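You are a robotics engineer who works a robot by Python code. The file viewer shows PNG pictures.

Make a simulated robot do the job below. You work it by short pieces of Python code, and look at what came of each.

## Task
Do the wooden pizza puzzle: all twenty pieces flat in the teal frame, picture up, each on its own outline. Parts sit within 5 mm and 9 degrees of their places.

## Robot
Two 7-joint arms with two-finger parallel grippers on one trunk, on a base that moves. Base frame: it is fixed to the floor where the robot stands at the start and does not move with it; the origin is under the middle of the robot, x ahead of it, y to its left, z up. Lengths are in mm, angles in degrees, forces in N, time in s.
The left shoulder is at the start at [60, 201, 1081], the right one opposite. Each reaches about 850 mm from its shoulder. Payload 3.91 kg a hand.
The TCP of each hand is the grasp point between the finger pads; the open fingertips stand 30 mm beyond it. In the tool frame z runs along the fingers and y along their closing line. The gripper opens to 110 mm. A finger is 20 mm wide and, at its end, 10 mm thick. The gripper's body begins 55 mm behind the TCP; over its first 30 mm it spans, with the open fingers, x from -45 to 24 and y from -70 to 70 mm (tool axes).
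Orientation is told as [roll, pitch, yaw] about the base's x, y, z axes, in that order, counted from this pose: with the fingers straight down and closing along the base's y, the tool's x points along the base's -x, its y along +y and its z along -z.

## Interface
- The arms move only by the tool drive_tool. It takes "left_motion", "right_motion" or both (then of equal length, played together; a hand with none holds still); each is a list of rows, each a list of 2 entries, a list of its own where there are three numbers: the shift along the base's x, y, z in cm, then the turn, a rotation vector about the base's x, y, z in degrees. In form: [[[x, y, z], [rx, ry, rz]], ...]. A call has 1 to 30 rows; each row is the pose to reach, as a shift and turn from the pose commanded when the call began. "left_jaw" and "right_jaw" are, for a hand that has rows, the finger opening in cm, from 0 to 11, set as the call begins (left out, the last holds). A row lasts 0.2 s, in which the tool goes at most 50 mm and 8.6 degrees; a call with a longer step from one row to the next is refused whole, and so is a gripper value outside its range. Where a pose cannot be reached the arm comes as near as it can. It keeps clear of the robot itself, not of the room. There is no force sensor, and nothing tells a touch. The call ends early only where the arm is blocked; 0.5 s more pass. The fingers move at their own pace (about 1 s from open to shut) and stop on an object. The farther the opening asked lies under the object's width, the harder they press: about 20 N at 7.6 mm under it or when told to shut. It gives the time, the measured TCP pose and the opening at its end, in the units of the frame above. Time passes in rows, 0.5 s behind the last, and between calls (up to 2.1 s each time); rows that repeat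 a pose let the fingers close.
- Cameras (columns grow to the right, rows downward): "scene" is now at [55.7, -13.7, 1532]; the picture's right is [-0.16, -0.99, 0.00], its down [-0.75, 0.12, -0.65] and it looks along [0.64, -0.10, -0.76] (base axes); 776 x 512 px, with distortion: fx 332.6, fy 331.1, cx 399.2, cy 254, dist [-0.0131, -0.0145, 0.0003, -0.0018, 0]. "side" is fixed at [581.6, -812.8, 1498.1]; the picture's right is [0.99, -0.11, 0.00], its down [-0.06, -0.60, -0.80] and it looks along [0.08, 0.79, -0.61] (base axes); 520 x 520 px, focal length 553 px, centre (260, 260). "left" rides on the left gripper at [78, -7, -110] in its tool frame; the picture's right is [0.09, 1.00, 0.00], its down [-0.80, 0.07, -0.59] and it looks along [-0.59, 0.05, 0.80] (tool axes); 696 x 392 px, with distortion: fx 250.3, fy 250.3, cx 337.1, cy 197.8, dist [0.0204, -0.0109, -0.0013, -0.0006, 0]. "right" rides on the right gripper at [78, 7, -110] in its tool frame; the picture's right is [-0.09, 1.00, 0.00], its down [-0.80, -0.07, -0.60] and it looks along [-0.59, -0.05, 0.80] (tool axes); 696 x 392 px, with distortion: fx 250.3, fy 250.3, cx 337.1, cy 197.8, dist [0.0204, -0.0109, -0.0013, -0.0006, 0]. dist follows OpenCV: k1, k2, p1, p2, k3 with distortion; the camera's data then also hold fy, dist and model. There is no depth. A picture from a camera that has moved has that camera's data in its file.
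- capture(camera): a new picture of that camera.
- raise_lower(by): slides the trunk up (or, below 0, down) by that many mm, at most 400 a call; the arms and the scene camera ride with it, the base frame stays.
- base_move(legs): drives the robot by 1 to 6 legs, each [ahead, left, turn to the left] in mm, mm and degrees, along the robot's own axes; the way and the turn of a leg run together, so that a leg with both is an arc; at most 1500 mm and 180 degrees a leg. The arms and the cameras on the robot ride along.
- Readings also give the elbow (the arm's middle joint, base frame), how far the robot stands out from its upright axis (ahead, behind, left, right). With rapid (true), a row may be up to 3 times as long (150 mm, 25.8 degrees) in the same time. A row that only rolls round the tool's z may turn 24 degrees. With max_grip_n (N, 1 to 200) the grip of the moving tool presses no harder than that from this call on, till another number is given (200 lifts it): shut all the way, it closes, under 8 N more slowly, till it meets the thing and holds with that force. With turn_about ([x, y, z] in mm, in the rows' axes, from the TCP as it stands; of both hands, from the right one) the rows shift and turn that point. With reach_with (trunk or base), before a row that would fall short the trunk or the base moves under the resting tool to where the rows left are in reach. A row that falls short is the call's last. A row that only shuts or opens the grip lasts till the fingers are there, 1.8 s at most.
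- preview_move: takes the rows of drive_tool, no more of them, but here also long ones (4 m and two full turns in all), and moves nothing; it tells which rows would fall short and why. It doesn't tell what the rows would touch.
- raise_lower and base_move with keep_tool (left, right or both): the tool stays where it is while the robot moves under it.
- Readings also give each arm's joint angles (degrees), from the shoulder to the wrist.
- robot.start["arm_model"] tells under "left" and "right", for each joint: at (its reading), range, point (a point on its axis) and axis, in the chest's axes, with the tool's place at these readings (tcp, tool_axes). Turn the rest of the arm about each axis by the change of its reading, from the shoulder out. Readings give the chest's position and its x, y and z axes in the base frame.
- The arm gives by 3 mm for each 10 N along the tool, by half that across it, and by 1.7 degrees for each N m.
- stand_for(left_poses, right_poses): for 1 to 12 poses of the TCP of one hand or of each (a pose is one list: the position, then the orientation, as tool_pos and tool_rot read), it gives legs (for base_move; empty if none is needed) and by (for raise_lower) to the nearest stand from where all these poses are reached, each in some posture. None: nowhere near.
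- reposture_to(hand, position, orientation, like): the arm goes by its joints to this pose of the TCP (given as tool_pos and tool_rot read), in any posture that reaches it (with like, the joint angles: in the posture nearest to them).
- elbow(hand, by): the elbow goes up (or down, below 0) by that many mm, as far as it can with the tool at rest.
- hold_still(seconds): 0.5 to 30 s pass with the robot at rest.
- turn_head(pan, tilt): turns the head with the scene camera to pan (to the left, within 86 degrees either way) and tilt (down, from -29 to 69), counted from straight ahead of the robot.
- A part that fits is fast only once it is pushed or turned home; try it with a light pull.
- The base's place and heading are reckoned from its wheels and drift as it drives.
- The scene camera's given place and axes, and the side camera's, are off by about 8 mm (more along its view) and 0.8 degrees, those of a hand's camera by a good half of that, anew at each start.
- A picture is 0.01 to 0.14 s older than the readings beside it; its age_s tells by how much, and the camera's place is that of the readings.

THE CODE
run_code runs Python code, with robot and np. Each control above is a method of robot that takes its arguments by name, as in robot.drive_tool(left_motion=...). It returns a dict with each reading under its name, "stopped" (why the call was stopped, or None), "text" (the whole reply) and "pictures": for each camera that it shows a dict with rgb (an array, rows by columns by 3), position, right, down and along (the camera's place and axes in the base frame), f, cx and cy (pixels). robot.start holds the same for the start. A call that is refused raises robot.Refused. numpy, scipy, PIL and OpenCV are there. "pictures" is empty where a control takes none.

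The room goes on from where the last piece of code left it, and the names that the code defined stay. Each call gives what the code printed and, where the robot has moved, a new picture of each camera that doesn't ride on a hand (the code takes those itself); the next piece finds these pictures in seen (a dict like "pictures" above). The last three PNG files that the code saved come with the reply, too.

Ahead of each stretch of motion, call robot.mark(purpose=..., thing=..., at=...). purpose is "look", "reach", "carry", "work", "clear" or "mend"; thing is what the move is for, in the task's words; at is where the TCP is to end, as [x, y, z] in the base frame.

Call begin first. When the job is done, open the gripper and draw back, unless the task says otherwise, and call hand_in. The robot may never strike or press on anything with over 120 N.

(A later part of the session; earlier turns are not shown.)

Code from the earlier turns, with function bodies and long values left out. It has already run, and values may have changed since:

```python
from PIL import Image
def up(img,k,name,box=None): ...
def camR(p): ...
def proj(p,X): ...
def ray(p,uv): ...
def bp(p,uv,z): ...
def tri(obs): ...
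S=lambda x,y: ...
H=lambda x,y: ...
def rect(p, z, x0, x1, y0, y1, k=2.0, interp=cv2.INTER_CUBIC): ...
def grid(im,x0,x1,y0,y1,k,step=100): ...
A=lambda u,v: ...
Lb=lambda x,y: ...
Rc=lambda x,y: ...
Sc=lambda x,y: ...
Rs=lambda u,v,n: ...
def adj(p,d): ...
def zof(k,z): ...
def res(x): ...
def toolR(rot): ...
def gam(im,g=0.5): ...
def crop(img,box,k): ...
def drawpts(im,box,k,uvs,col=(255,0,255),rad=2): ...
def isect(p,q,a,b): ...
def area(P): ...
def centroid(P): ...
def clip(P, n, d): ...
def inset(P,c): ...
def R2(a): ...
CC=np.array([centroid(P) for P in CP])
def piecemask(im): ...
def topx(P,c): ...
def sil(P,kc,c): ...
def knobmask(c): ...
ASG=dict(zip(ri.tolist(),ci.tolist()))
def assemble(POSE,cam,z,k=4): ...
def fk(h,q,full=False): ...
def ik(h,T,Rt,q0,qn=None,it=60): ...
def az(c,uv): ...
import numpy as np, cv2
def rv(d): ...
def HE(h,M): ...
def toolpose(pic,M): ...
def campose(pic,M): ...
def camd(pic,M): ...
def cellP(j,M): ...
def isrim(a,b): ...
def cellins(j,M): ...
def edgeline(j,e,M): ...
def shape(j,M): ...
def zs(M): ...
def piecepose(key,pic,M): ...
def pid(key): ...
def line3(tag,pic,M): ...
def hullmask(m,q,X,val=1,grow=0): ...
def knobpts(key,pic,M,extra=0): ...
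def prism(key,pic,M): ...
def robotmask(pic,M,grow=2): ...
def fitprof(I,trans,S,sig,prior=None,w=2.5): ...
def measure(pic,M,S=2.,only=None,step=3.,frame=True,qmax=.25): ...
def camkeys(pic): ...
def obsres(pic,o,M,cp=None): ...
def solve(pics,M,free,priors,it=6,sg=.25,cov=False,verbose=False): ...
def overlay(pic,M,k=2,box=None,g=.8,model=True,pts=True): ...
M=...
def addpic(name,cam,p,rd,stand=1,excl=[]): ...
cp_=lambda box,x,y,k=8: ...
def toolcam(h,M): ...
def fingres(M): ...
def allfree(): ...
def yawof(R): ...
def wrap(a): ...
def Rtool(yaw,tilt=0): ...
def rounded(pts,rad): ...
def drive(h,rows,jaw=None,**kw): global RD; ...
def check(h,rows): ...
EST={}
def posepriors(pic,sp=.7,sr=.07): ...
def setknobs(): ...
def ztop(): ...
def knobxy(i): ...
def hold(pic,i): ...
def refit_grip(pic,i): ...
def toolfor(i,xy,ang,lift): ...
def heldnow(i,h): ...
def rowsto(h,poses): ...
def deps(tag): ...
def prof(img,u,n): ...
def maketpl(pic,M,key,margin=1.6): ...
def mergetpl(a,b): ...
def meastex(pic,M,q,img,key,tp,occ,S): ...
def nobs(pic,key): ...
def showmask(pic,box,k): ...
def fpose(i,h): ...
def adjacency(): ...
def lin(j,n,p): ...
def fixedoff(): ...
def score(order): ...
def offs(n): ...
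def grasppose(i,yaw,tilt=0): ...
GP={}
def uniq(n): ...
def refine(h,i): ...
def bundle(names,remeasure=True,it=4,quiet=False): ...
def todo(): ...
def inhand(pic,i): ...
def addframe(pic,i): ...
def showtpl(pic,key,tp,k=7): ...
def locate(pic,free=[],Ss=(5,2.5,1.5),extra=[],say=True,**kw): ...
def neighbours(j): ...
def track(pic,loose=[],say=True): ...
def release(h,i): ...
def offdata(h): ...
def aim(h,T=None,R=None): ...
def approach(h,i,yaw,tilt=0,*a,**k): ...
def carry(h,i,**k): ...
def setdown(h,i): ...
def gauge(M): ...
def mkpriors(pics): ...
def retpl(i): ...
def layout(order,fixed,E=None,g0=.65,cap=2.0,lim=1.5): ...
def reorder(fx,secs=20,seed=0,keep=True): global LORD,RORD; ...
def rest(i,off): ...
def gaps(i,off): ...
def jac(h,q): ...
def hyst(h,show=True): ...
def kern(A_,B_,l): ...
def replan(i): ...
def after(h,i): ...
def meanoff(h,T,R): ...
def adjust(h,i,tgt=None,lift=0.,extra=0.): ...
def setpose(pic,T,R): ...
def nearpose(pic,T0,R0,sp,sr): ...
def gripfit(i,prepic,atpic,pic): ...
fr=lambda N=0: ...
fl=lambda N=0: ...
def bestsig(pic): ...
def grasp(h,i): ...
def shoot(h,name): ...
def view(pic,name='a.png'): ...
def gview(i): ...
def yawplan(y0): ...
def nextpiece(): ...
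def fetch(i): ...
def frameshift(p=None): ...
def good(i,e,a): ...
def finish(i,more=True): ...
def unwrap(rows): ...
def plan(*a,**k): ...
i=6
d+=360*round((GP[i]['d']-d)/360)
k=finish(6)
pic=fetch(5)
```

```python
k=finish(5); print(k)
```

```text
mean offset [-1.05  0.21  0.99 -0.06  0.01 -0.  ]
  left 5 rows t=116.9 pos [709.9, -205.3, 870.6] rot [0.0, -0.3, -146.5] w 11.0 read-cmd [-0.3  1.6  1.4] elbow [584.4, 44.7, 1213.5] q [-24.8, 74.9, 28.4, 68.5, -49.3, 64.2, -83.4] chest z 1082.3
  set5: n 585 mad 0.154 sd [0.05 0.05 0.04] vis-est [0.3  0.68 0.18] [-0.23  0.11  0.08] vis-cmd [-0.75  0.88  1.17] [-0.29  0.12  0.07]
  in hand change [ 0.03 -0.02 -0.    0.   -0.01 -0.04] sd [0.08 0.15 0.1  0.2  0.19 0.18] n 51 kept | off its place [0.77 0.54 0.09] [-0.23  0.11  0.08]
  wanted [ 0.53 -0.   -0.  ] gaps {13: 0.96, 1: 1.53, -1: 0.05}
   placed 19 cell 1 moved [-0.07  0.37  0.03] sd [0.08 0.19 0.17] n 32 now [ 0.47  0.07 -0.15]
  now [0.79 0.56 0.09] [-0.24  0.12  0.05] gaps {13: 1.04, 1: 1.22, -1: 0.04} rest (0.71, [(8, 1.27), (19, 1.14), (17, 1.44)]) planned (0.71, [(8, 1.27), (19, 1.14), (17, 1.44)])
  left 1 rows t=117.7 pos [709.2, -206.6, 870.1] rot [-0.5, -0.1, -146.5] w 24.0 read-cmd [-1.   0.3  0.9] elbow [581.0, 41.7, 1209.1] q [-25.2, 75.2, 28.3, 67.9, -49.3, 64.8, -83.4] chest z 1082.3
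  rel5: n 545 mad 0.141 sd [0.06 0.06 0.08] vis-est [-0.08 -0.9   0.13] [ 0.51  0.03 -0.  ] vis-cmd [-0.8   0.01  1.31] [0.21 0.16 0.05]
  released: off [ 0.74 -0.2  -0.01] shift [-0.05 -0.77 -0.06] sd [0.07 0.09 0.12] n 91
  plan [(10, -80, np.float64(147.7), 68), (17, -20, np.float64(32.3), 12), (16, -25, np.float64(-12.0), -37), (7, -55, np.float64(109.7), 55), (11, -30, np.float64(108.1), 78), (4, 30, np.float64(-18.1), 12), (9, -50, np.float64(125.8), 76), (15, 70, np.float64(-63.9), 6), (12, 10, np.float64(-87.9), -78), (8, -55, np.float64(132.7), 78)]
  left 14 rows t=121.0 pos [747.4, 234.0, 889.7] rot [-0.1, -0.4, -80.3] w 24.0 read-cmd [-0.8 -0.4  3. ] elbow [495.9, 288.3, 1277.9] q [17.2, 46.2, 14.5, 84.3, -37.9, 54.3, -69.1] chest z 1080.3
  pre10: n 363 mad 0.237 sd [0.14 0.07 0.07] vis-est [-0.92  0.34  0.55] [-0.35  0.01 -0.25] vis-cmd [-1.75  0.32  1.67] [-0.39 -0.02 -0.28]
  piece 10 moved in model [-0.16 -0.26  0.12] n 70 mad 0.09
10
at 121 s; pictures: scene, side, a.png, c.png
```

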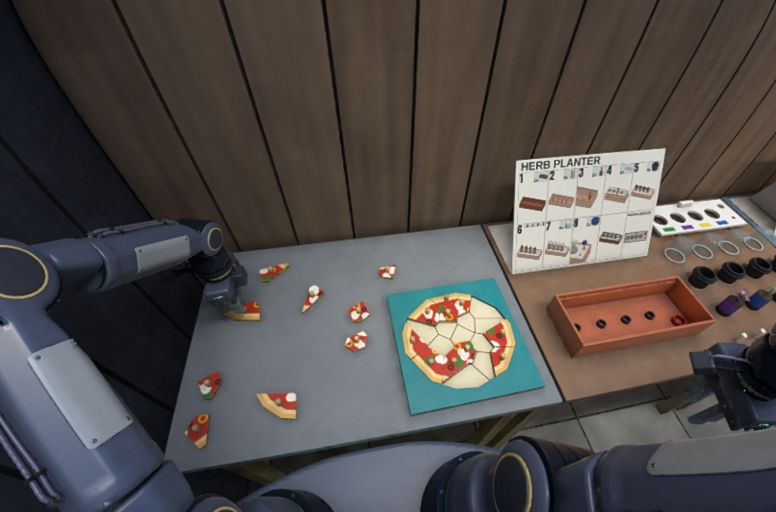

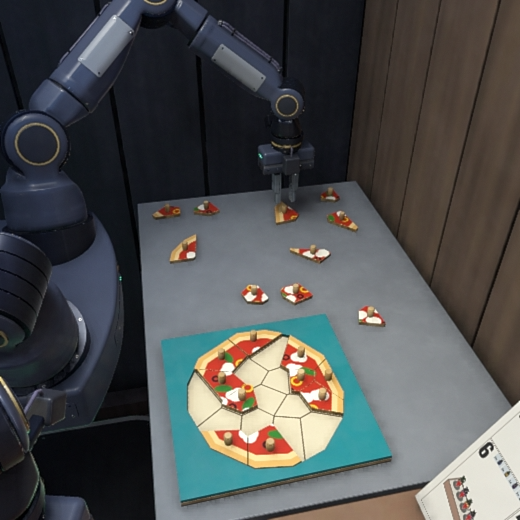

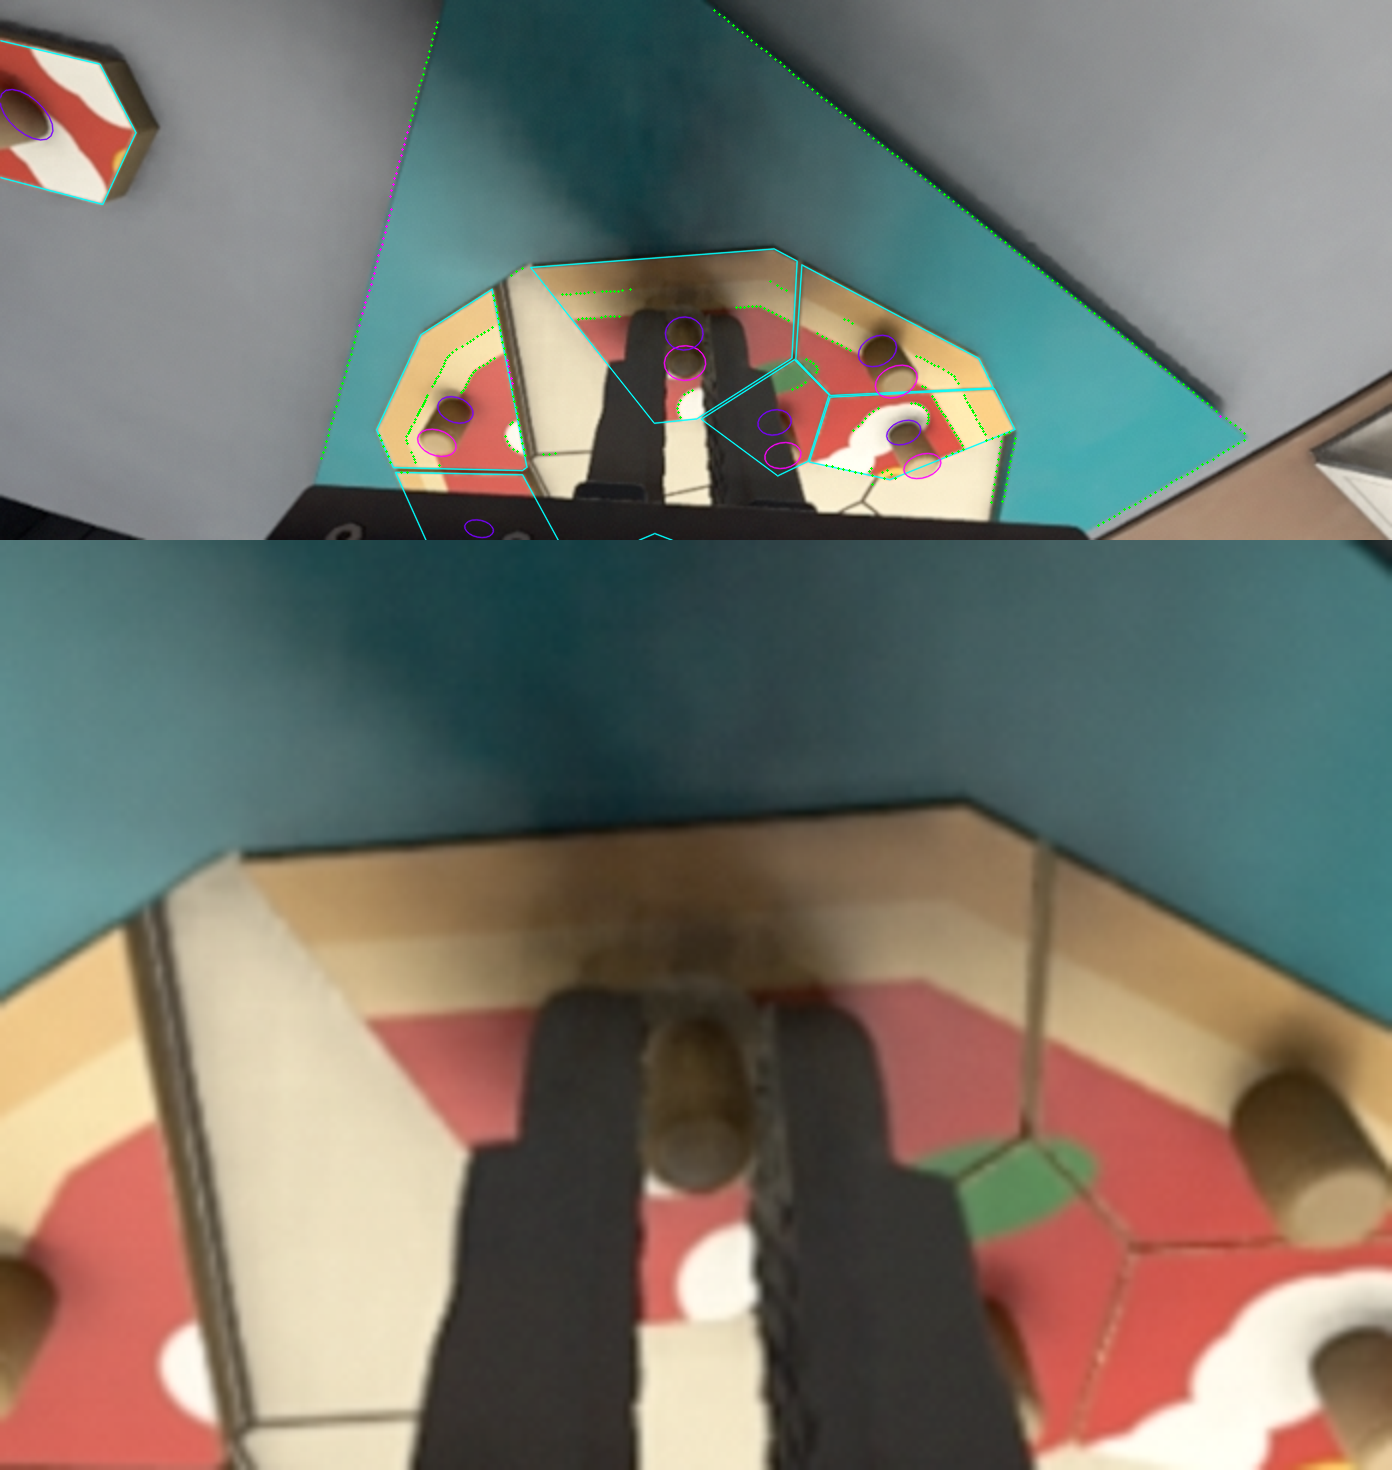

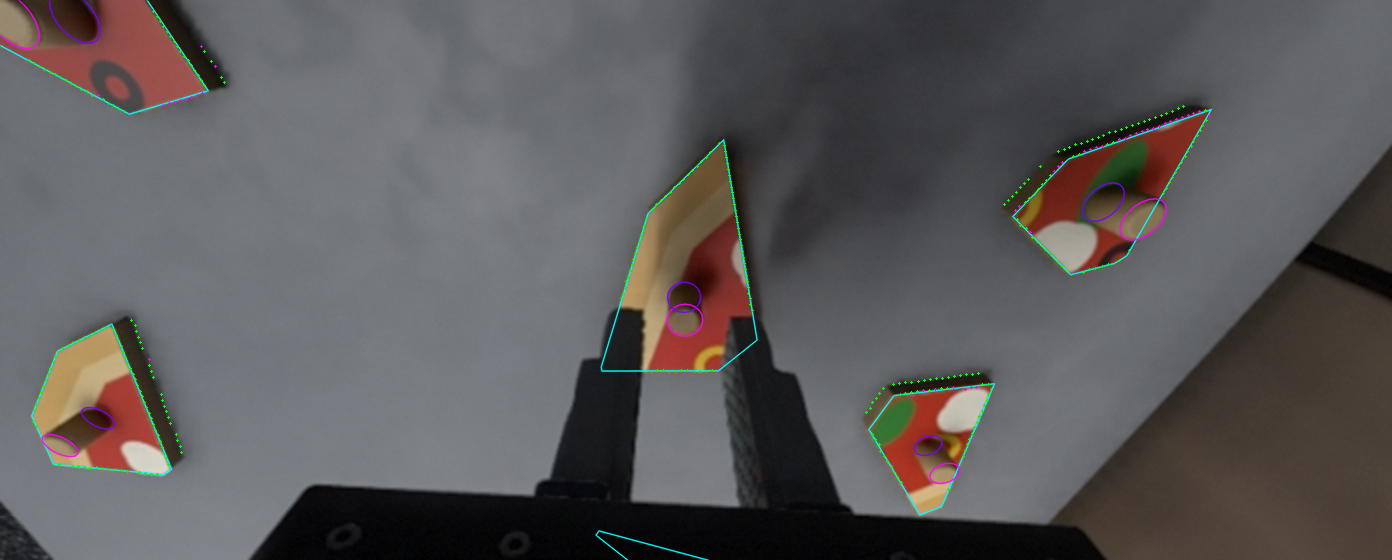

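```python
pic=fetch(10)
```

```text
left 3 rows t=122.7 pos [747.3, 234.4, 861.8] rot [-0.1, -0.4, -80.3] w 24.0 read-cmd [-0.9  0.3  2.2] elbow [507.7, 286.6, 1264.9] q [17.4, 49.1, 13.3, 84.4, -39.2, 51.2, -68.2] chest z 1080.3
  at10: n 350 mad 0.270 sd [0.11 0.06 0.05] vis-est [-1.24  0.13  0.42] [-0.36 -0.02 -0.25] vis-cmd [-2.17  0.15  1.59] [-0.43  0.01 -0.3 ]
  knob in tool [-0.21  1.19 23.42] n 65 good 65
  left 1 rows t=123.4 pos [746.7, 235.7, 861.1] rot [0.0, 0.0, -80.0] w 11.2 read-cmd [-1.5  1.6  1.5] elbow [508.3, 287.0, 1262.2] q [17.1, 49.2, 13.0, 84.5, -39.4, 51.1, -67.6] chest z 1080.3
  table pose change [ 0.15  0.17 -0.06] sd [0.16 0.16 0.11] z [819.47   7.8    9.18  14.86] ins [0.6  1.03] he [-0.62 -2.44  6.38 -0.15 -0.09  0.22]
  grip10: n 373 mad 0.243 sd [0.12 0.05 0.05] vis-est [-0.13  0.07 -0.5 ] [0.37 0.11 0.38] vis-cmd [-2.3   0.21  1.1 ] [-0.06  0.12  0.08]
  held [ 1.09 -0.5  33.43 -0.02 -0.42  0.51] change [ 0.12 -1.   -0.55 -0.02 -0.42  0.51] sd [0.08 0.11 0.11 0.2  0.19 0.2 ] n 88 tpl 46 knob in tool [ 0.01  0.18 33.42]
  entry [-1.41  0.43 -0.  ] final [ 0.43 -0.54 -0.  ] play 2.0
  left 23 rows t=129.2 pos [708.2, -345.9, 881.8] rot [-0.4, -0.1, 67.7] w 11.3 read-cmd [-2.4  0.4  1.6] elbow [504.8, -119.9, 1165.7] q [-53.3, 91.4, -9.8, 28.8, -2.7, 75.5, 115.7] chest z 1081.3
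  hov10: n 871 mad 0.204 sd [0.05 0.05 0.06] vis-est [-1.02 -0.03  1.22] [ 0.15 -0.27 -0.13] vis-cmd [-2.02  0.31  2.24] [ 0.17 -0.32 -0.17]
  in hand change [-0.18  0.   -0.   -0.   -0.01 -0.25] sd [0.17 0.12 0.1  0.2  0.2  0.49] n 25 kept | off its place [-2.28  0.49 12.52] [ 0.15 -0.27 -0.13]
  grip10: n 373 mad 0.243 sd [0.12 0.05 0.05] vis-est [-0.13  0.07 -0.5 ] [0.37 0.11 0.38] vis-cmd [-2.3   0.22  1.09] [-0.06  0.12  0.08]
  held [ 1.08 -0.5  33.42 -0.02 -0.42  0.51] change [ 0.12 -1.   -0.55 -0.02 -0.42  0.51] sd [0.08 0.11 0.11 0.2  0.19 0.2 ] n 88 tpl 46 knob in tool [ 0.01  0.18 33.41]
  hov10: n 872 mad 0.190 sd [0.05 0.05 0.06] vis-est [-1.02 -0.01  1.21] [ 0.14 -0.27 -0.12] vis-cmd [-2.02  0.32  2.23] [ 0.16 -0.31 -0.16]
  in hand change [-0.18  0.   -0.   -0.   -0.01 -0.25] sd [0.17 0.12 0.1  0.2  0.2  0.49] n 25 kept | off its place [-2.28  0.51 12.51] [ 0.14 -0.27 -0.13]
  entry [-1.41  0.43 -0.  ] final [ 0.43 -0.54 -0.  ] play 2.0
at 129 s; pictures: scene, side, a.png, b.png
```

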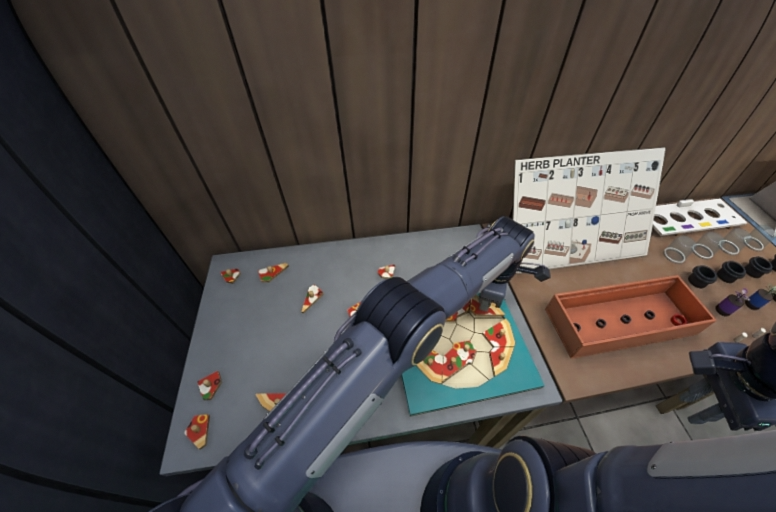

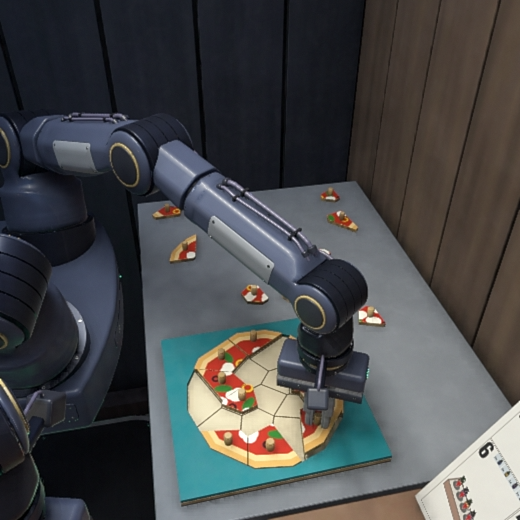

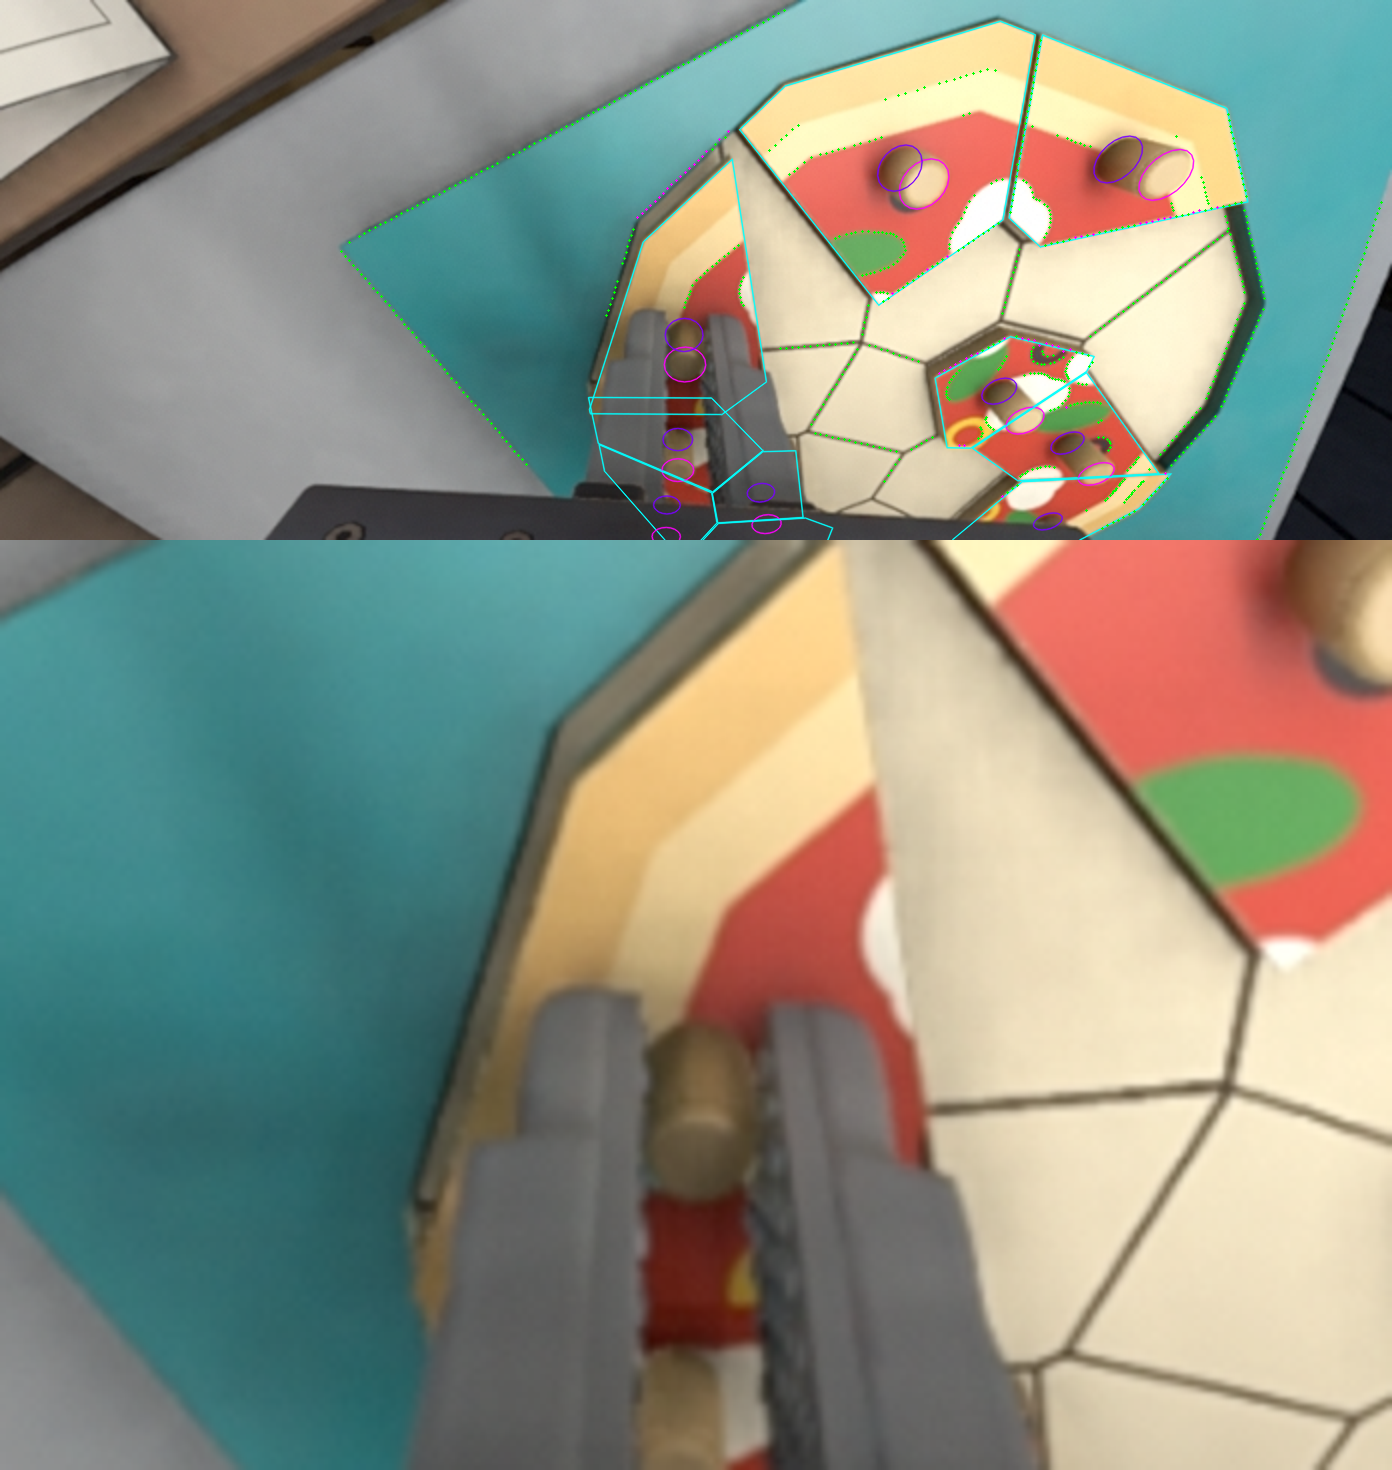

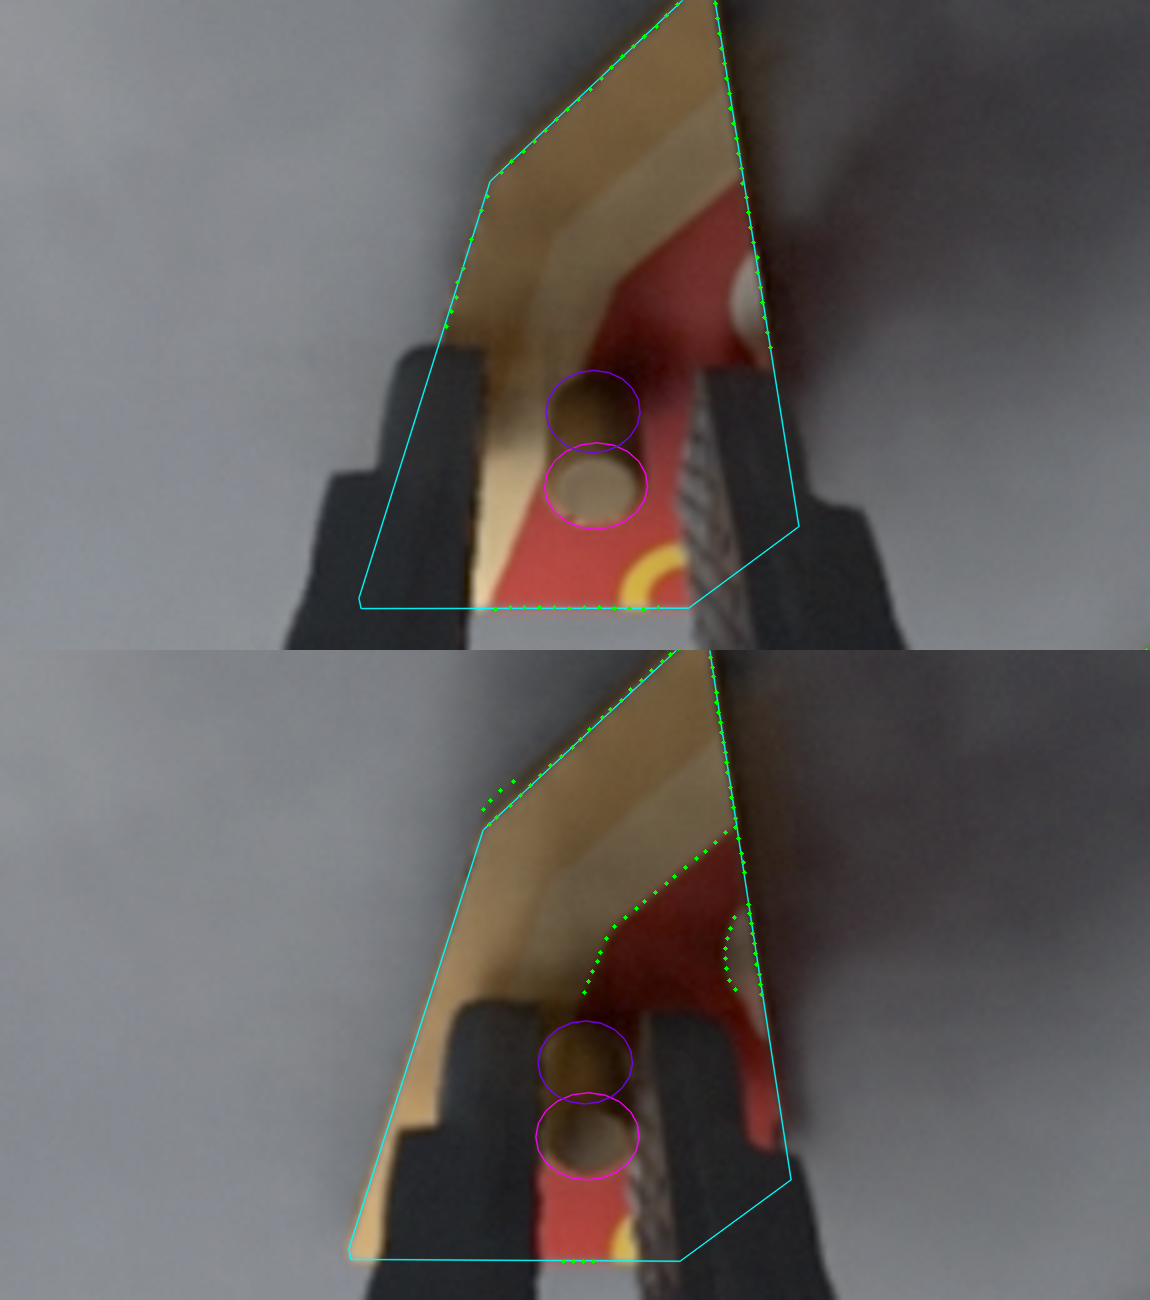

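```python
k=finish(10); print(k)
```

```text
mean offset [-1.09  0.33  1.13 -0.03  0.   -0.05]
  left 5 rows t=130.6 pos [711.8, -346.7, 869.5] rot [-0.3, -0.1, 67.6] w 11.3 read-cmd [-0.7  0.5  0.9] elbow [504.4, -121.0, 1152.6] q [-52.8, 93.4, -9.8, 26.9, -2.7, 75.3, 115.5] chest z 1081.3
  set10: n 846 mad 0.212 sd [0.04 0.04 0.06] vis-est [0.02 0.39 0.04] [ 0.15 -0.23 -0.15] vis-cmd [-1.07  0.72  1.16] [ 0.12 -0.23 -0.2 ]
  in hand change [-0.15  0.   -0.   -0.   -0.01 -0.23] sd [0.17 0.12 0.1  0.2  0.2  0.49] n 25 kept | off its place [ 0.59 -0.06 -0.07] [ 0.15 -0.23 -0.15]
  wanted [ 0.43 -0.54 -0.  ] gaps {2: 1.82, -1: 0.36}
  now [ 0.59 -0.07 -0.06] [ 0.16 -0.23 -0.15] gaps {2: 1.83, -1: 0.35} rest (0.69, [(8, 1.23), (19, 1.18), (17, 1.44), (14, 1.53)]) planned (0.67, [(8, 1.23), (19, 1.18), (17, 1.44)])
  left 1 rows t=131.3 pos [712.0, -346.6, 869.4] rot [-0.1, -0.2, 67.8] w 24.1 read-cmd [-0.5  0.6  0.8] elbow [504.5, -119.6, 1154.3] q [-52.7, 93.6, -9.8, 26.6, -2.7, 75.6, 115.4] chest z 1081.3
  rel10: n 873 mad 0.198 sd [0.04 0.04 0.05] vis-est [ 0.2  -0.04 -0.14] [0.1  0.08 0.01] vis-cmd [-0.86  0.67  1.03] [ 0.23 -0.15 -0.19]
  released: off [ 0.79 -0.15 -0.06] shift [ 0.2  -0.08  0.09] sd [0.09 0.09 0.15] n 37
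   placed 6 cell 2 moved [ 0.13  0.1  -0.  ] sd [0.09 0.16 0.48] n 31 now [0.87 0.82 0.12]
  plan [(17, -20, np.float64(32.3), 12), (16, -25, np.float64(-12.0), -37), (7, -55, np.float64(109.6), 55), (11, -30, np.float64(108.1), 78), (4, 30, np.float64(-18.1), 12), (9, -50, np.float64(125.9), 76), (15, 70, np.float64(-64.0), 6), (12, 10, np.float64(-87.9), -78), (8, -55, np.float64(132.8), 78)]
  left 16 rows t=135.7 pos [525.6, 118.8, 886.9] rot [0.1, -0.3, -19.8] w 24.1 read-cmd [0.9 0.8 0.5] elbow [417.3, 200.6, 1374.9] q [-12.9, 26.7, -8.2, 136.1, -41.7, 24.7, 19.6] chest z 1079.6
  pre17: n 250 mad 0.326 sd [0.09 0.16 0.09] vis-est [ 0.65 -0.02 -0.14] [-0.03 -0.26  0.24] vis-cmd [-0.32  0.27  1.22] [ 0.01 -0.17  0.16]
  piece 17 moved in model [ 2.54 -0.21 -0.19] n 59 mad 0.53
17
at 136 s; pictures: scene, side, a.png, c.png
```

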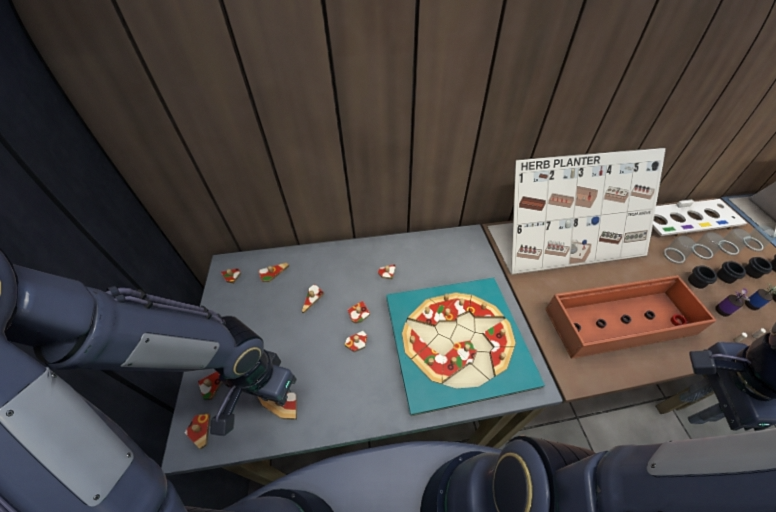

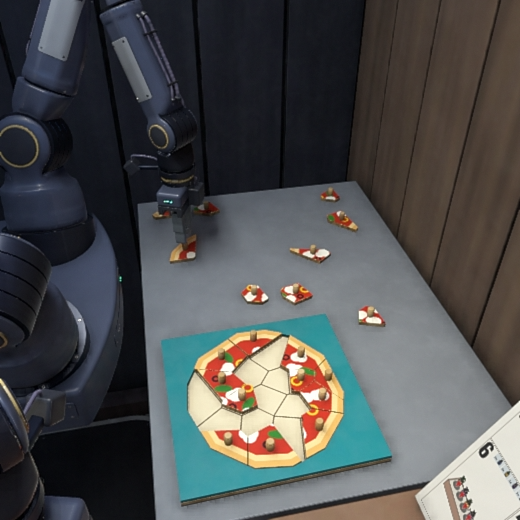

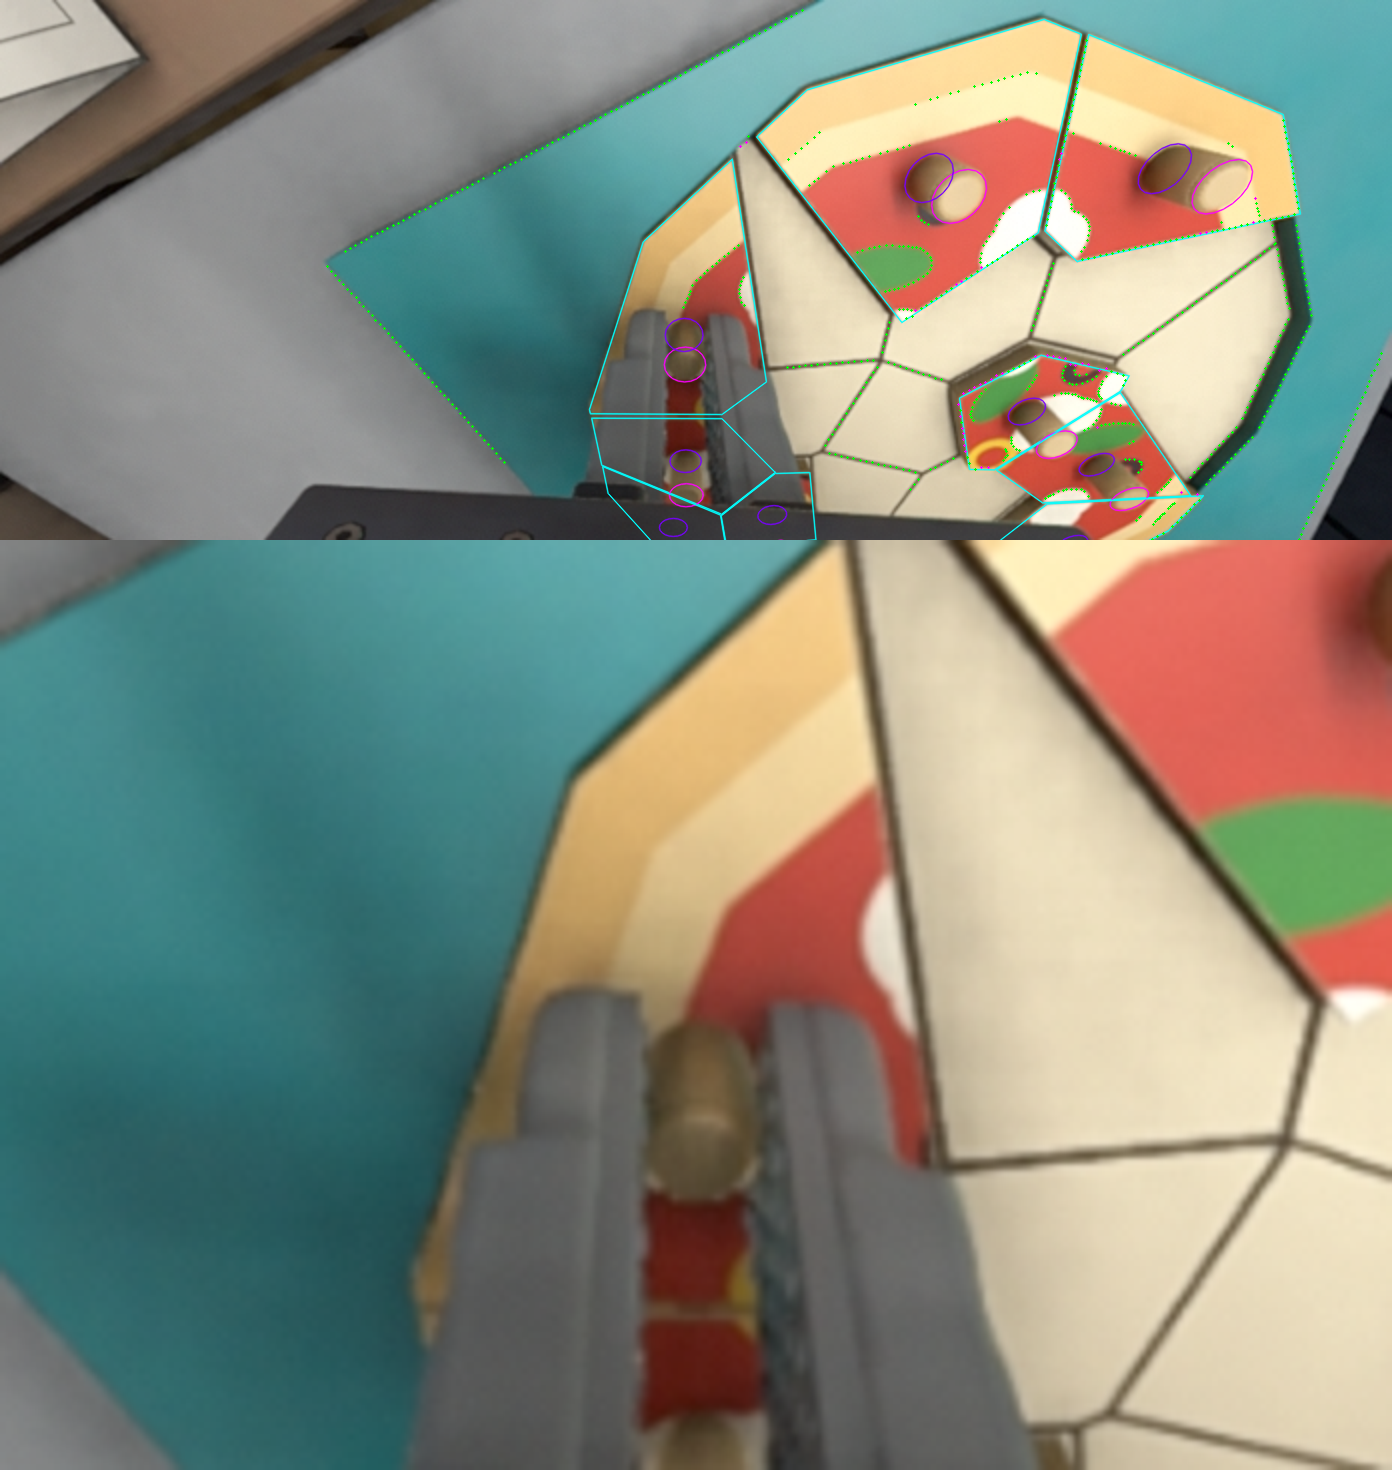

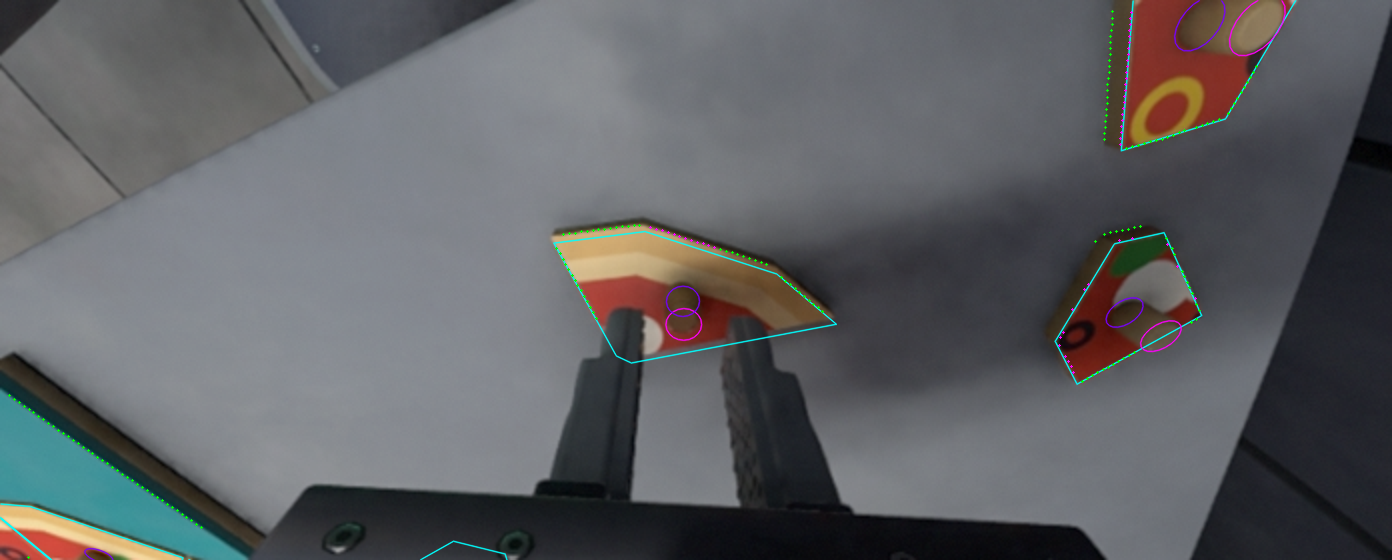

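```python
pic=GP[17]['pre']; key='t17'
M[key]=M[key]-np.array([2.54,-0.21,-0.19]); v=M[key].copy()
Image.fromarray(overlay(pic,M,5,(250,90,440,200))).save('a.png')
locate(pic,[key],Ss=(2,1.5,1.5),extra=[([key],lambda M:(M[key]-v)/[.6,.6,.6])])
r=np.concatenate([obsres(pic,o,M) for o in pic['obs'] if o['tag'][1]==key]); print((M[key]-v).round(2),len(r),1.48*np.median(np.abs(r)))
Image.fromarray(overlay(pic,M,5,(250,90,440,200))).save('b.png')
Image.fromarray(overlay(pic,M,2)).save('c.png')
```

```text
pre17: n 304 mad 0.212 sd [0.09 0.17 0.09] vis-est [ 0.76  0.03 -0.16] [-0.04 -0.27  0.23] vis-cmd [-0.21  0.32  1.2 ] [-0.   -0.18  0.15]
[ 0.24 -0.24  0.04] 108 0.18374168997449647
at 136 s; pictures: a.png, b.png, c.png
```

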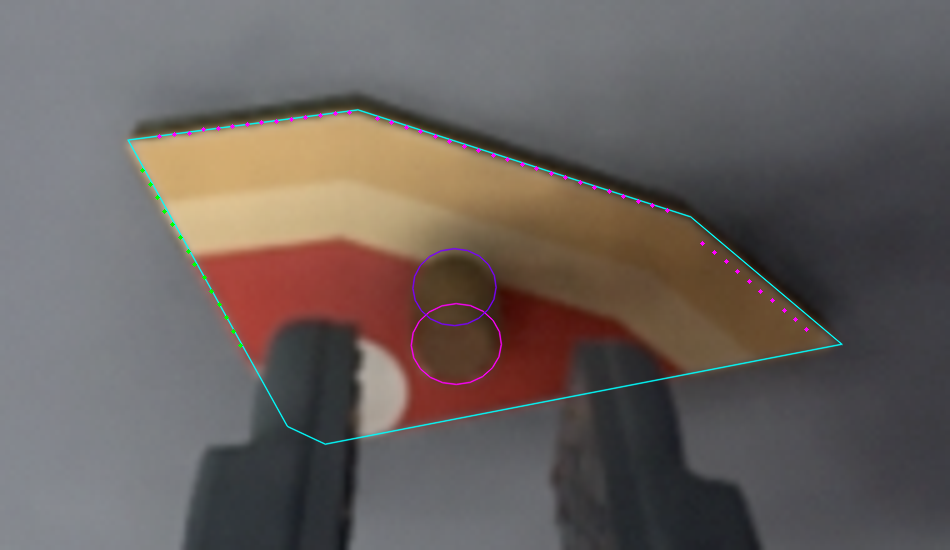

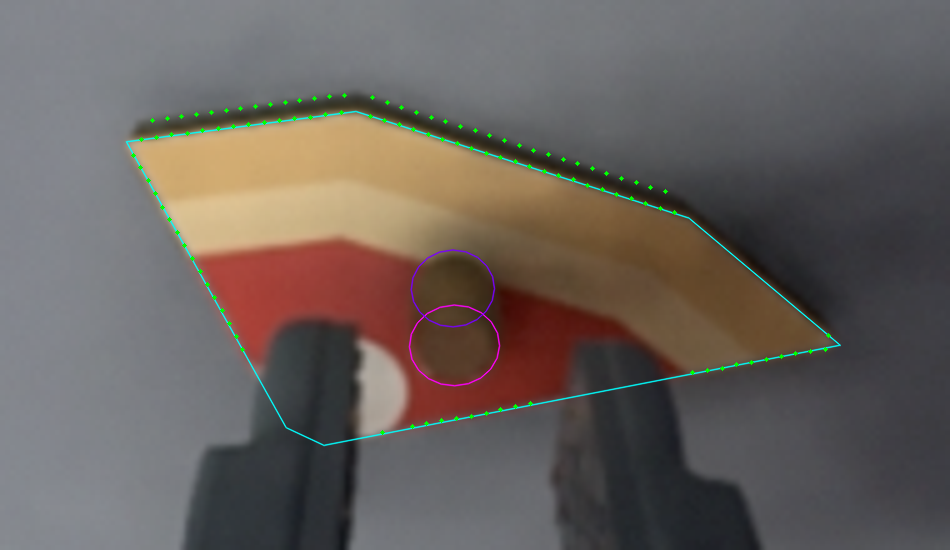

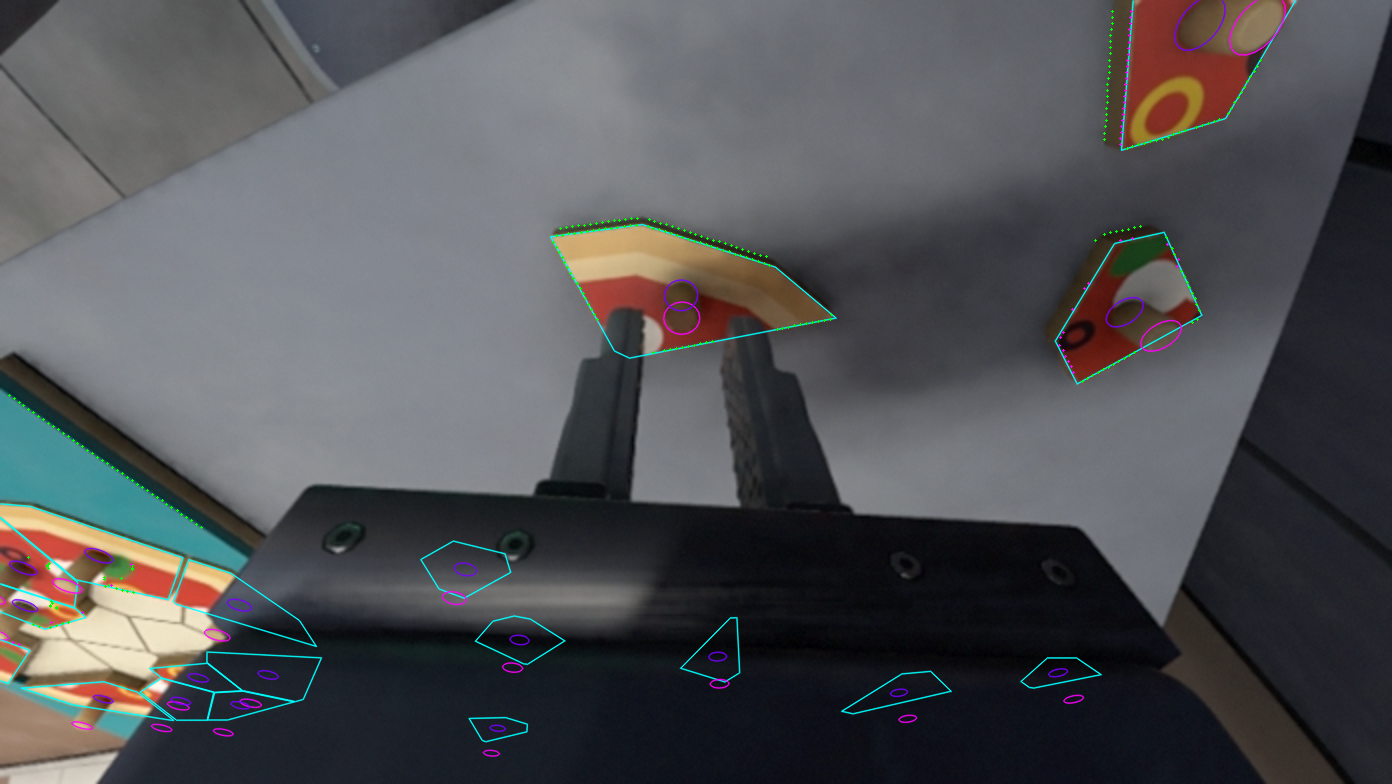

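```python
import copy
_locate0=locate
def locate(pic,free=[],Ss=(5,2.5,1.5),extra=[],say=True,**kw):
    if Ss[0]<4: return _locate0(pic,free,Ss,extra,say,**kw)
    keys=['d_'+pic['name']]+list(free); v0={k:M[k].copy() for k in keys}; best=None
    for S_ in (Ss,(2,2,1.5)):
        for k in keys: M[k]=v0[k].copy()
        _locate0(pic,free,S_,extra,False,**kw); r=np.concatenate([obsres(pic,o,M) for o in pic['obs']]+[np.zeros(0)]); sc=(np.abs(r)<.5).sum()
        if best is None or sc>best[0]: best=(sc,{k:M[k].copy() for k in keys})
    for k in keys: M[k]=best[1][k]
    return _locate0(pic,free,(1.5,),extra,say,**kw)
pic=fetch(17)
```

```text
left 3 rows t=136.5 pos [524.6, 118.4, 860.6] rot [0.1, -0.3, -19.9] w 24.1 read-cmd [-0.3  0.7  1.2] elbow [455.2, 188.8, 1363.1] q [-14.9, 33.1, -12.7, 136.0, -46.4, 18.0, 24.1] chest z 1079.6
  at17: n 289 mad 0.217 sd [0.07 0.14 0.07] vis-est [ 1.07 -0.43  0.33] [-0.07 -0.19  0.2 ] vis-cmd [ 0.15 -0.14  1.68] [-0.15 -0.17  0.13]
  knob in tool [ 1.2   0.01 23.32] n 116 good 114
  left 1 rows t=137.3 pos [524.2, 119.1, 861.5] rot [0.1, -0.3, -19.9] w 10.5 read-cmd [-0.7  1.4  2.1] elbow [451.8, 187.9, 1361.4] q [-14.9, 33.1, -12.8, 136.0, -46.5, 18.0, 24.0] chest z 1079.6
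  table pose change [-0.24  0.26 -0.03] sd [0.12 0.1  0.05] z [819.49   7.78   9.16  14.85] ins [0.6  1.03] he [-0.58 -2.43  6.31 -0.15 -0.09  0.22]
  grip17: n 368 mad 0.116 sd [0.09 0.2  0.1 ] vis-est [-0.22  0.71 -0.29] [ 0.03 -0.02  0.02] vis-cmd [-0.07  0.57  1.39] [-0.12 -0.18  0.15]
  held [ 2.47 -0.59 33.51  0.01 -0.09  0.09] change [-0.51  0.   -0.15  0.01 -0.09  0.09] sd [0.07 0.1  0.13 0.19 0.2  0.13] n 195 tpl 63 knob in tool [ 0.84  0.06 33.51]
  entry [ 0.35  0.69 -0.4 ] final [ 0.35  0.64 -0.4 ] play 1.24
  left 14 rows t=140.6 pos [546.5, -270.4, 881.7] rot [-0.1, -0.5, 12.3] w 10.5 read-cmd [-1.3  0.8  1.6] elbow [459.0, -61.0, 1303.1] q [-58.3, 65.0, 1.5, 87.6, -16.5, 45.7, 79.6] chest z 1081.0
  hov17: n 594 mad 0.204 sd [0.05 0.1  0.06] vis-est [-0.07  0.47  0.43] [-0.02 -0.21  0.21] vis-cmd [-1.05  0.82  1.62] [-0.   -0.24  0.14]
  in hand change [ 0.02 -0.12  0.    0.   -0.   -0.13] sd [0.15 0.28 0.1  0.2  0.2  0.38] n 37 kept | off its place [ 0.41  1.15 11.72] [-0.02 -0.21 -0.19]
  grip17: n 367 mad 0.115 sd [0.09 0.2  0.1 ] vis-est [-0.21  0.71 -0.28] [ 0.02 -0.02  0.02] vis-cmd [-0.07  0.57  1.4 ] [-0.12 -0.18  0.15]
  held [ 2.47 -0.59 33.51  0.01 -0.09  0.09] change [-0.51  0.01 -0.15  0.01 -0.09  0.09] sd [0.07 0.1  0.13 0.19 0.2  0.13] n 194 tpl 63 knob in tool [ 0.84  0.06 33.52]
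  hov17: n 594 mad 0.187 sd [0.05 0.1  0.06] vis-est [-0.05  0.47  0.44] [-0.02 -0.2   0.21] vis-cmd [-1.04  0.83  1.63] [-0.   -0.23  0.14]
  in hand change [ 0.02 -0.12  0.    0.   -0.   -0.13] sd [0.15 0.28 0.1  0.2  0.2  0.38] n 37 kept | off its place [ 0.42  1.14 11.73] [-0.02 -0.2  -0.19]
   placed 18 cell 5 moved [ 0.08 -0.15 -0.05] sd [0.08 0.07 0.13] n 97 now [-0.28 -0.44 -0.16]
  entry [ 0.35  0.68 -0.39] final [ 0.35  0.65 -0.39] play 1.24
at 141 s; pictures: scene, side, a.png, b.png
```

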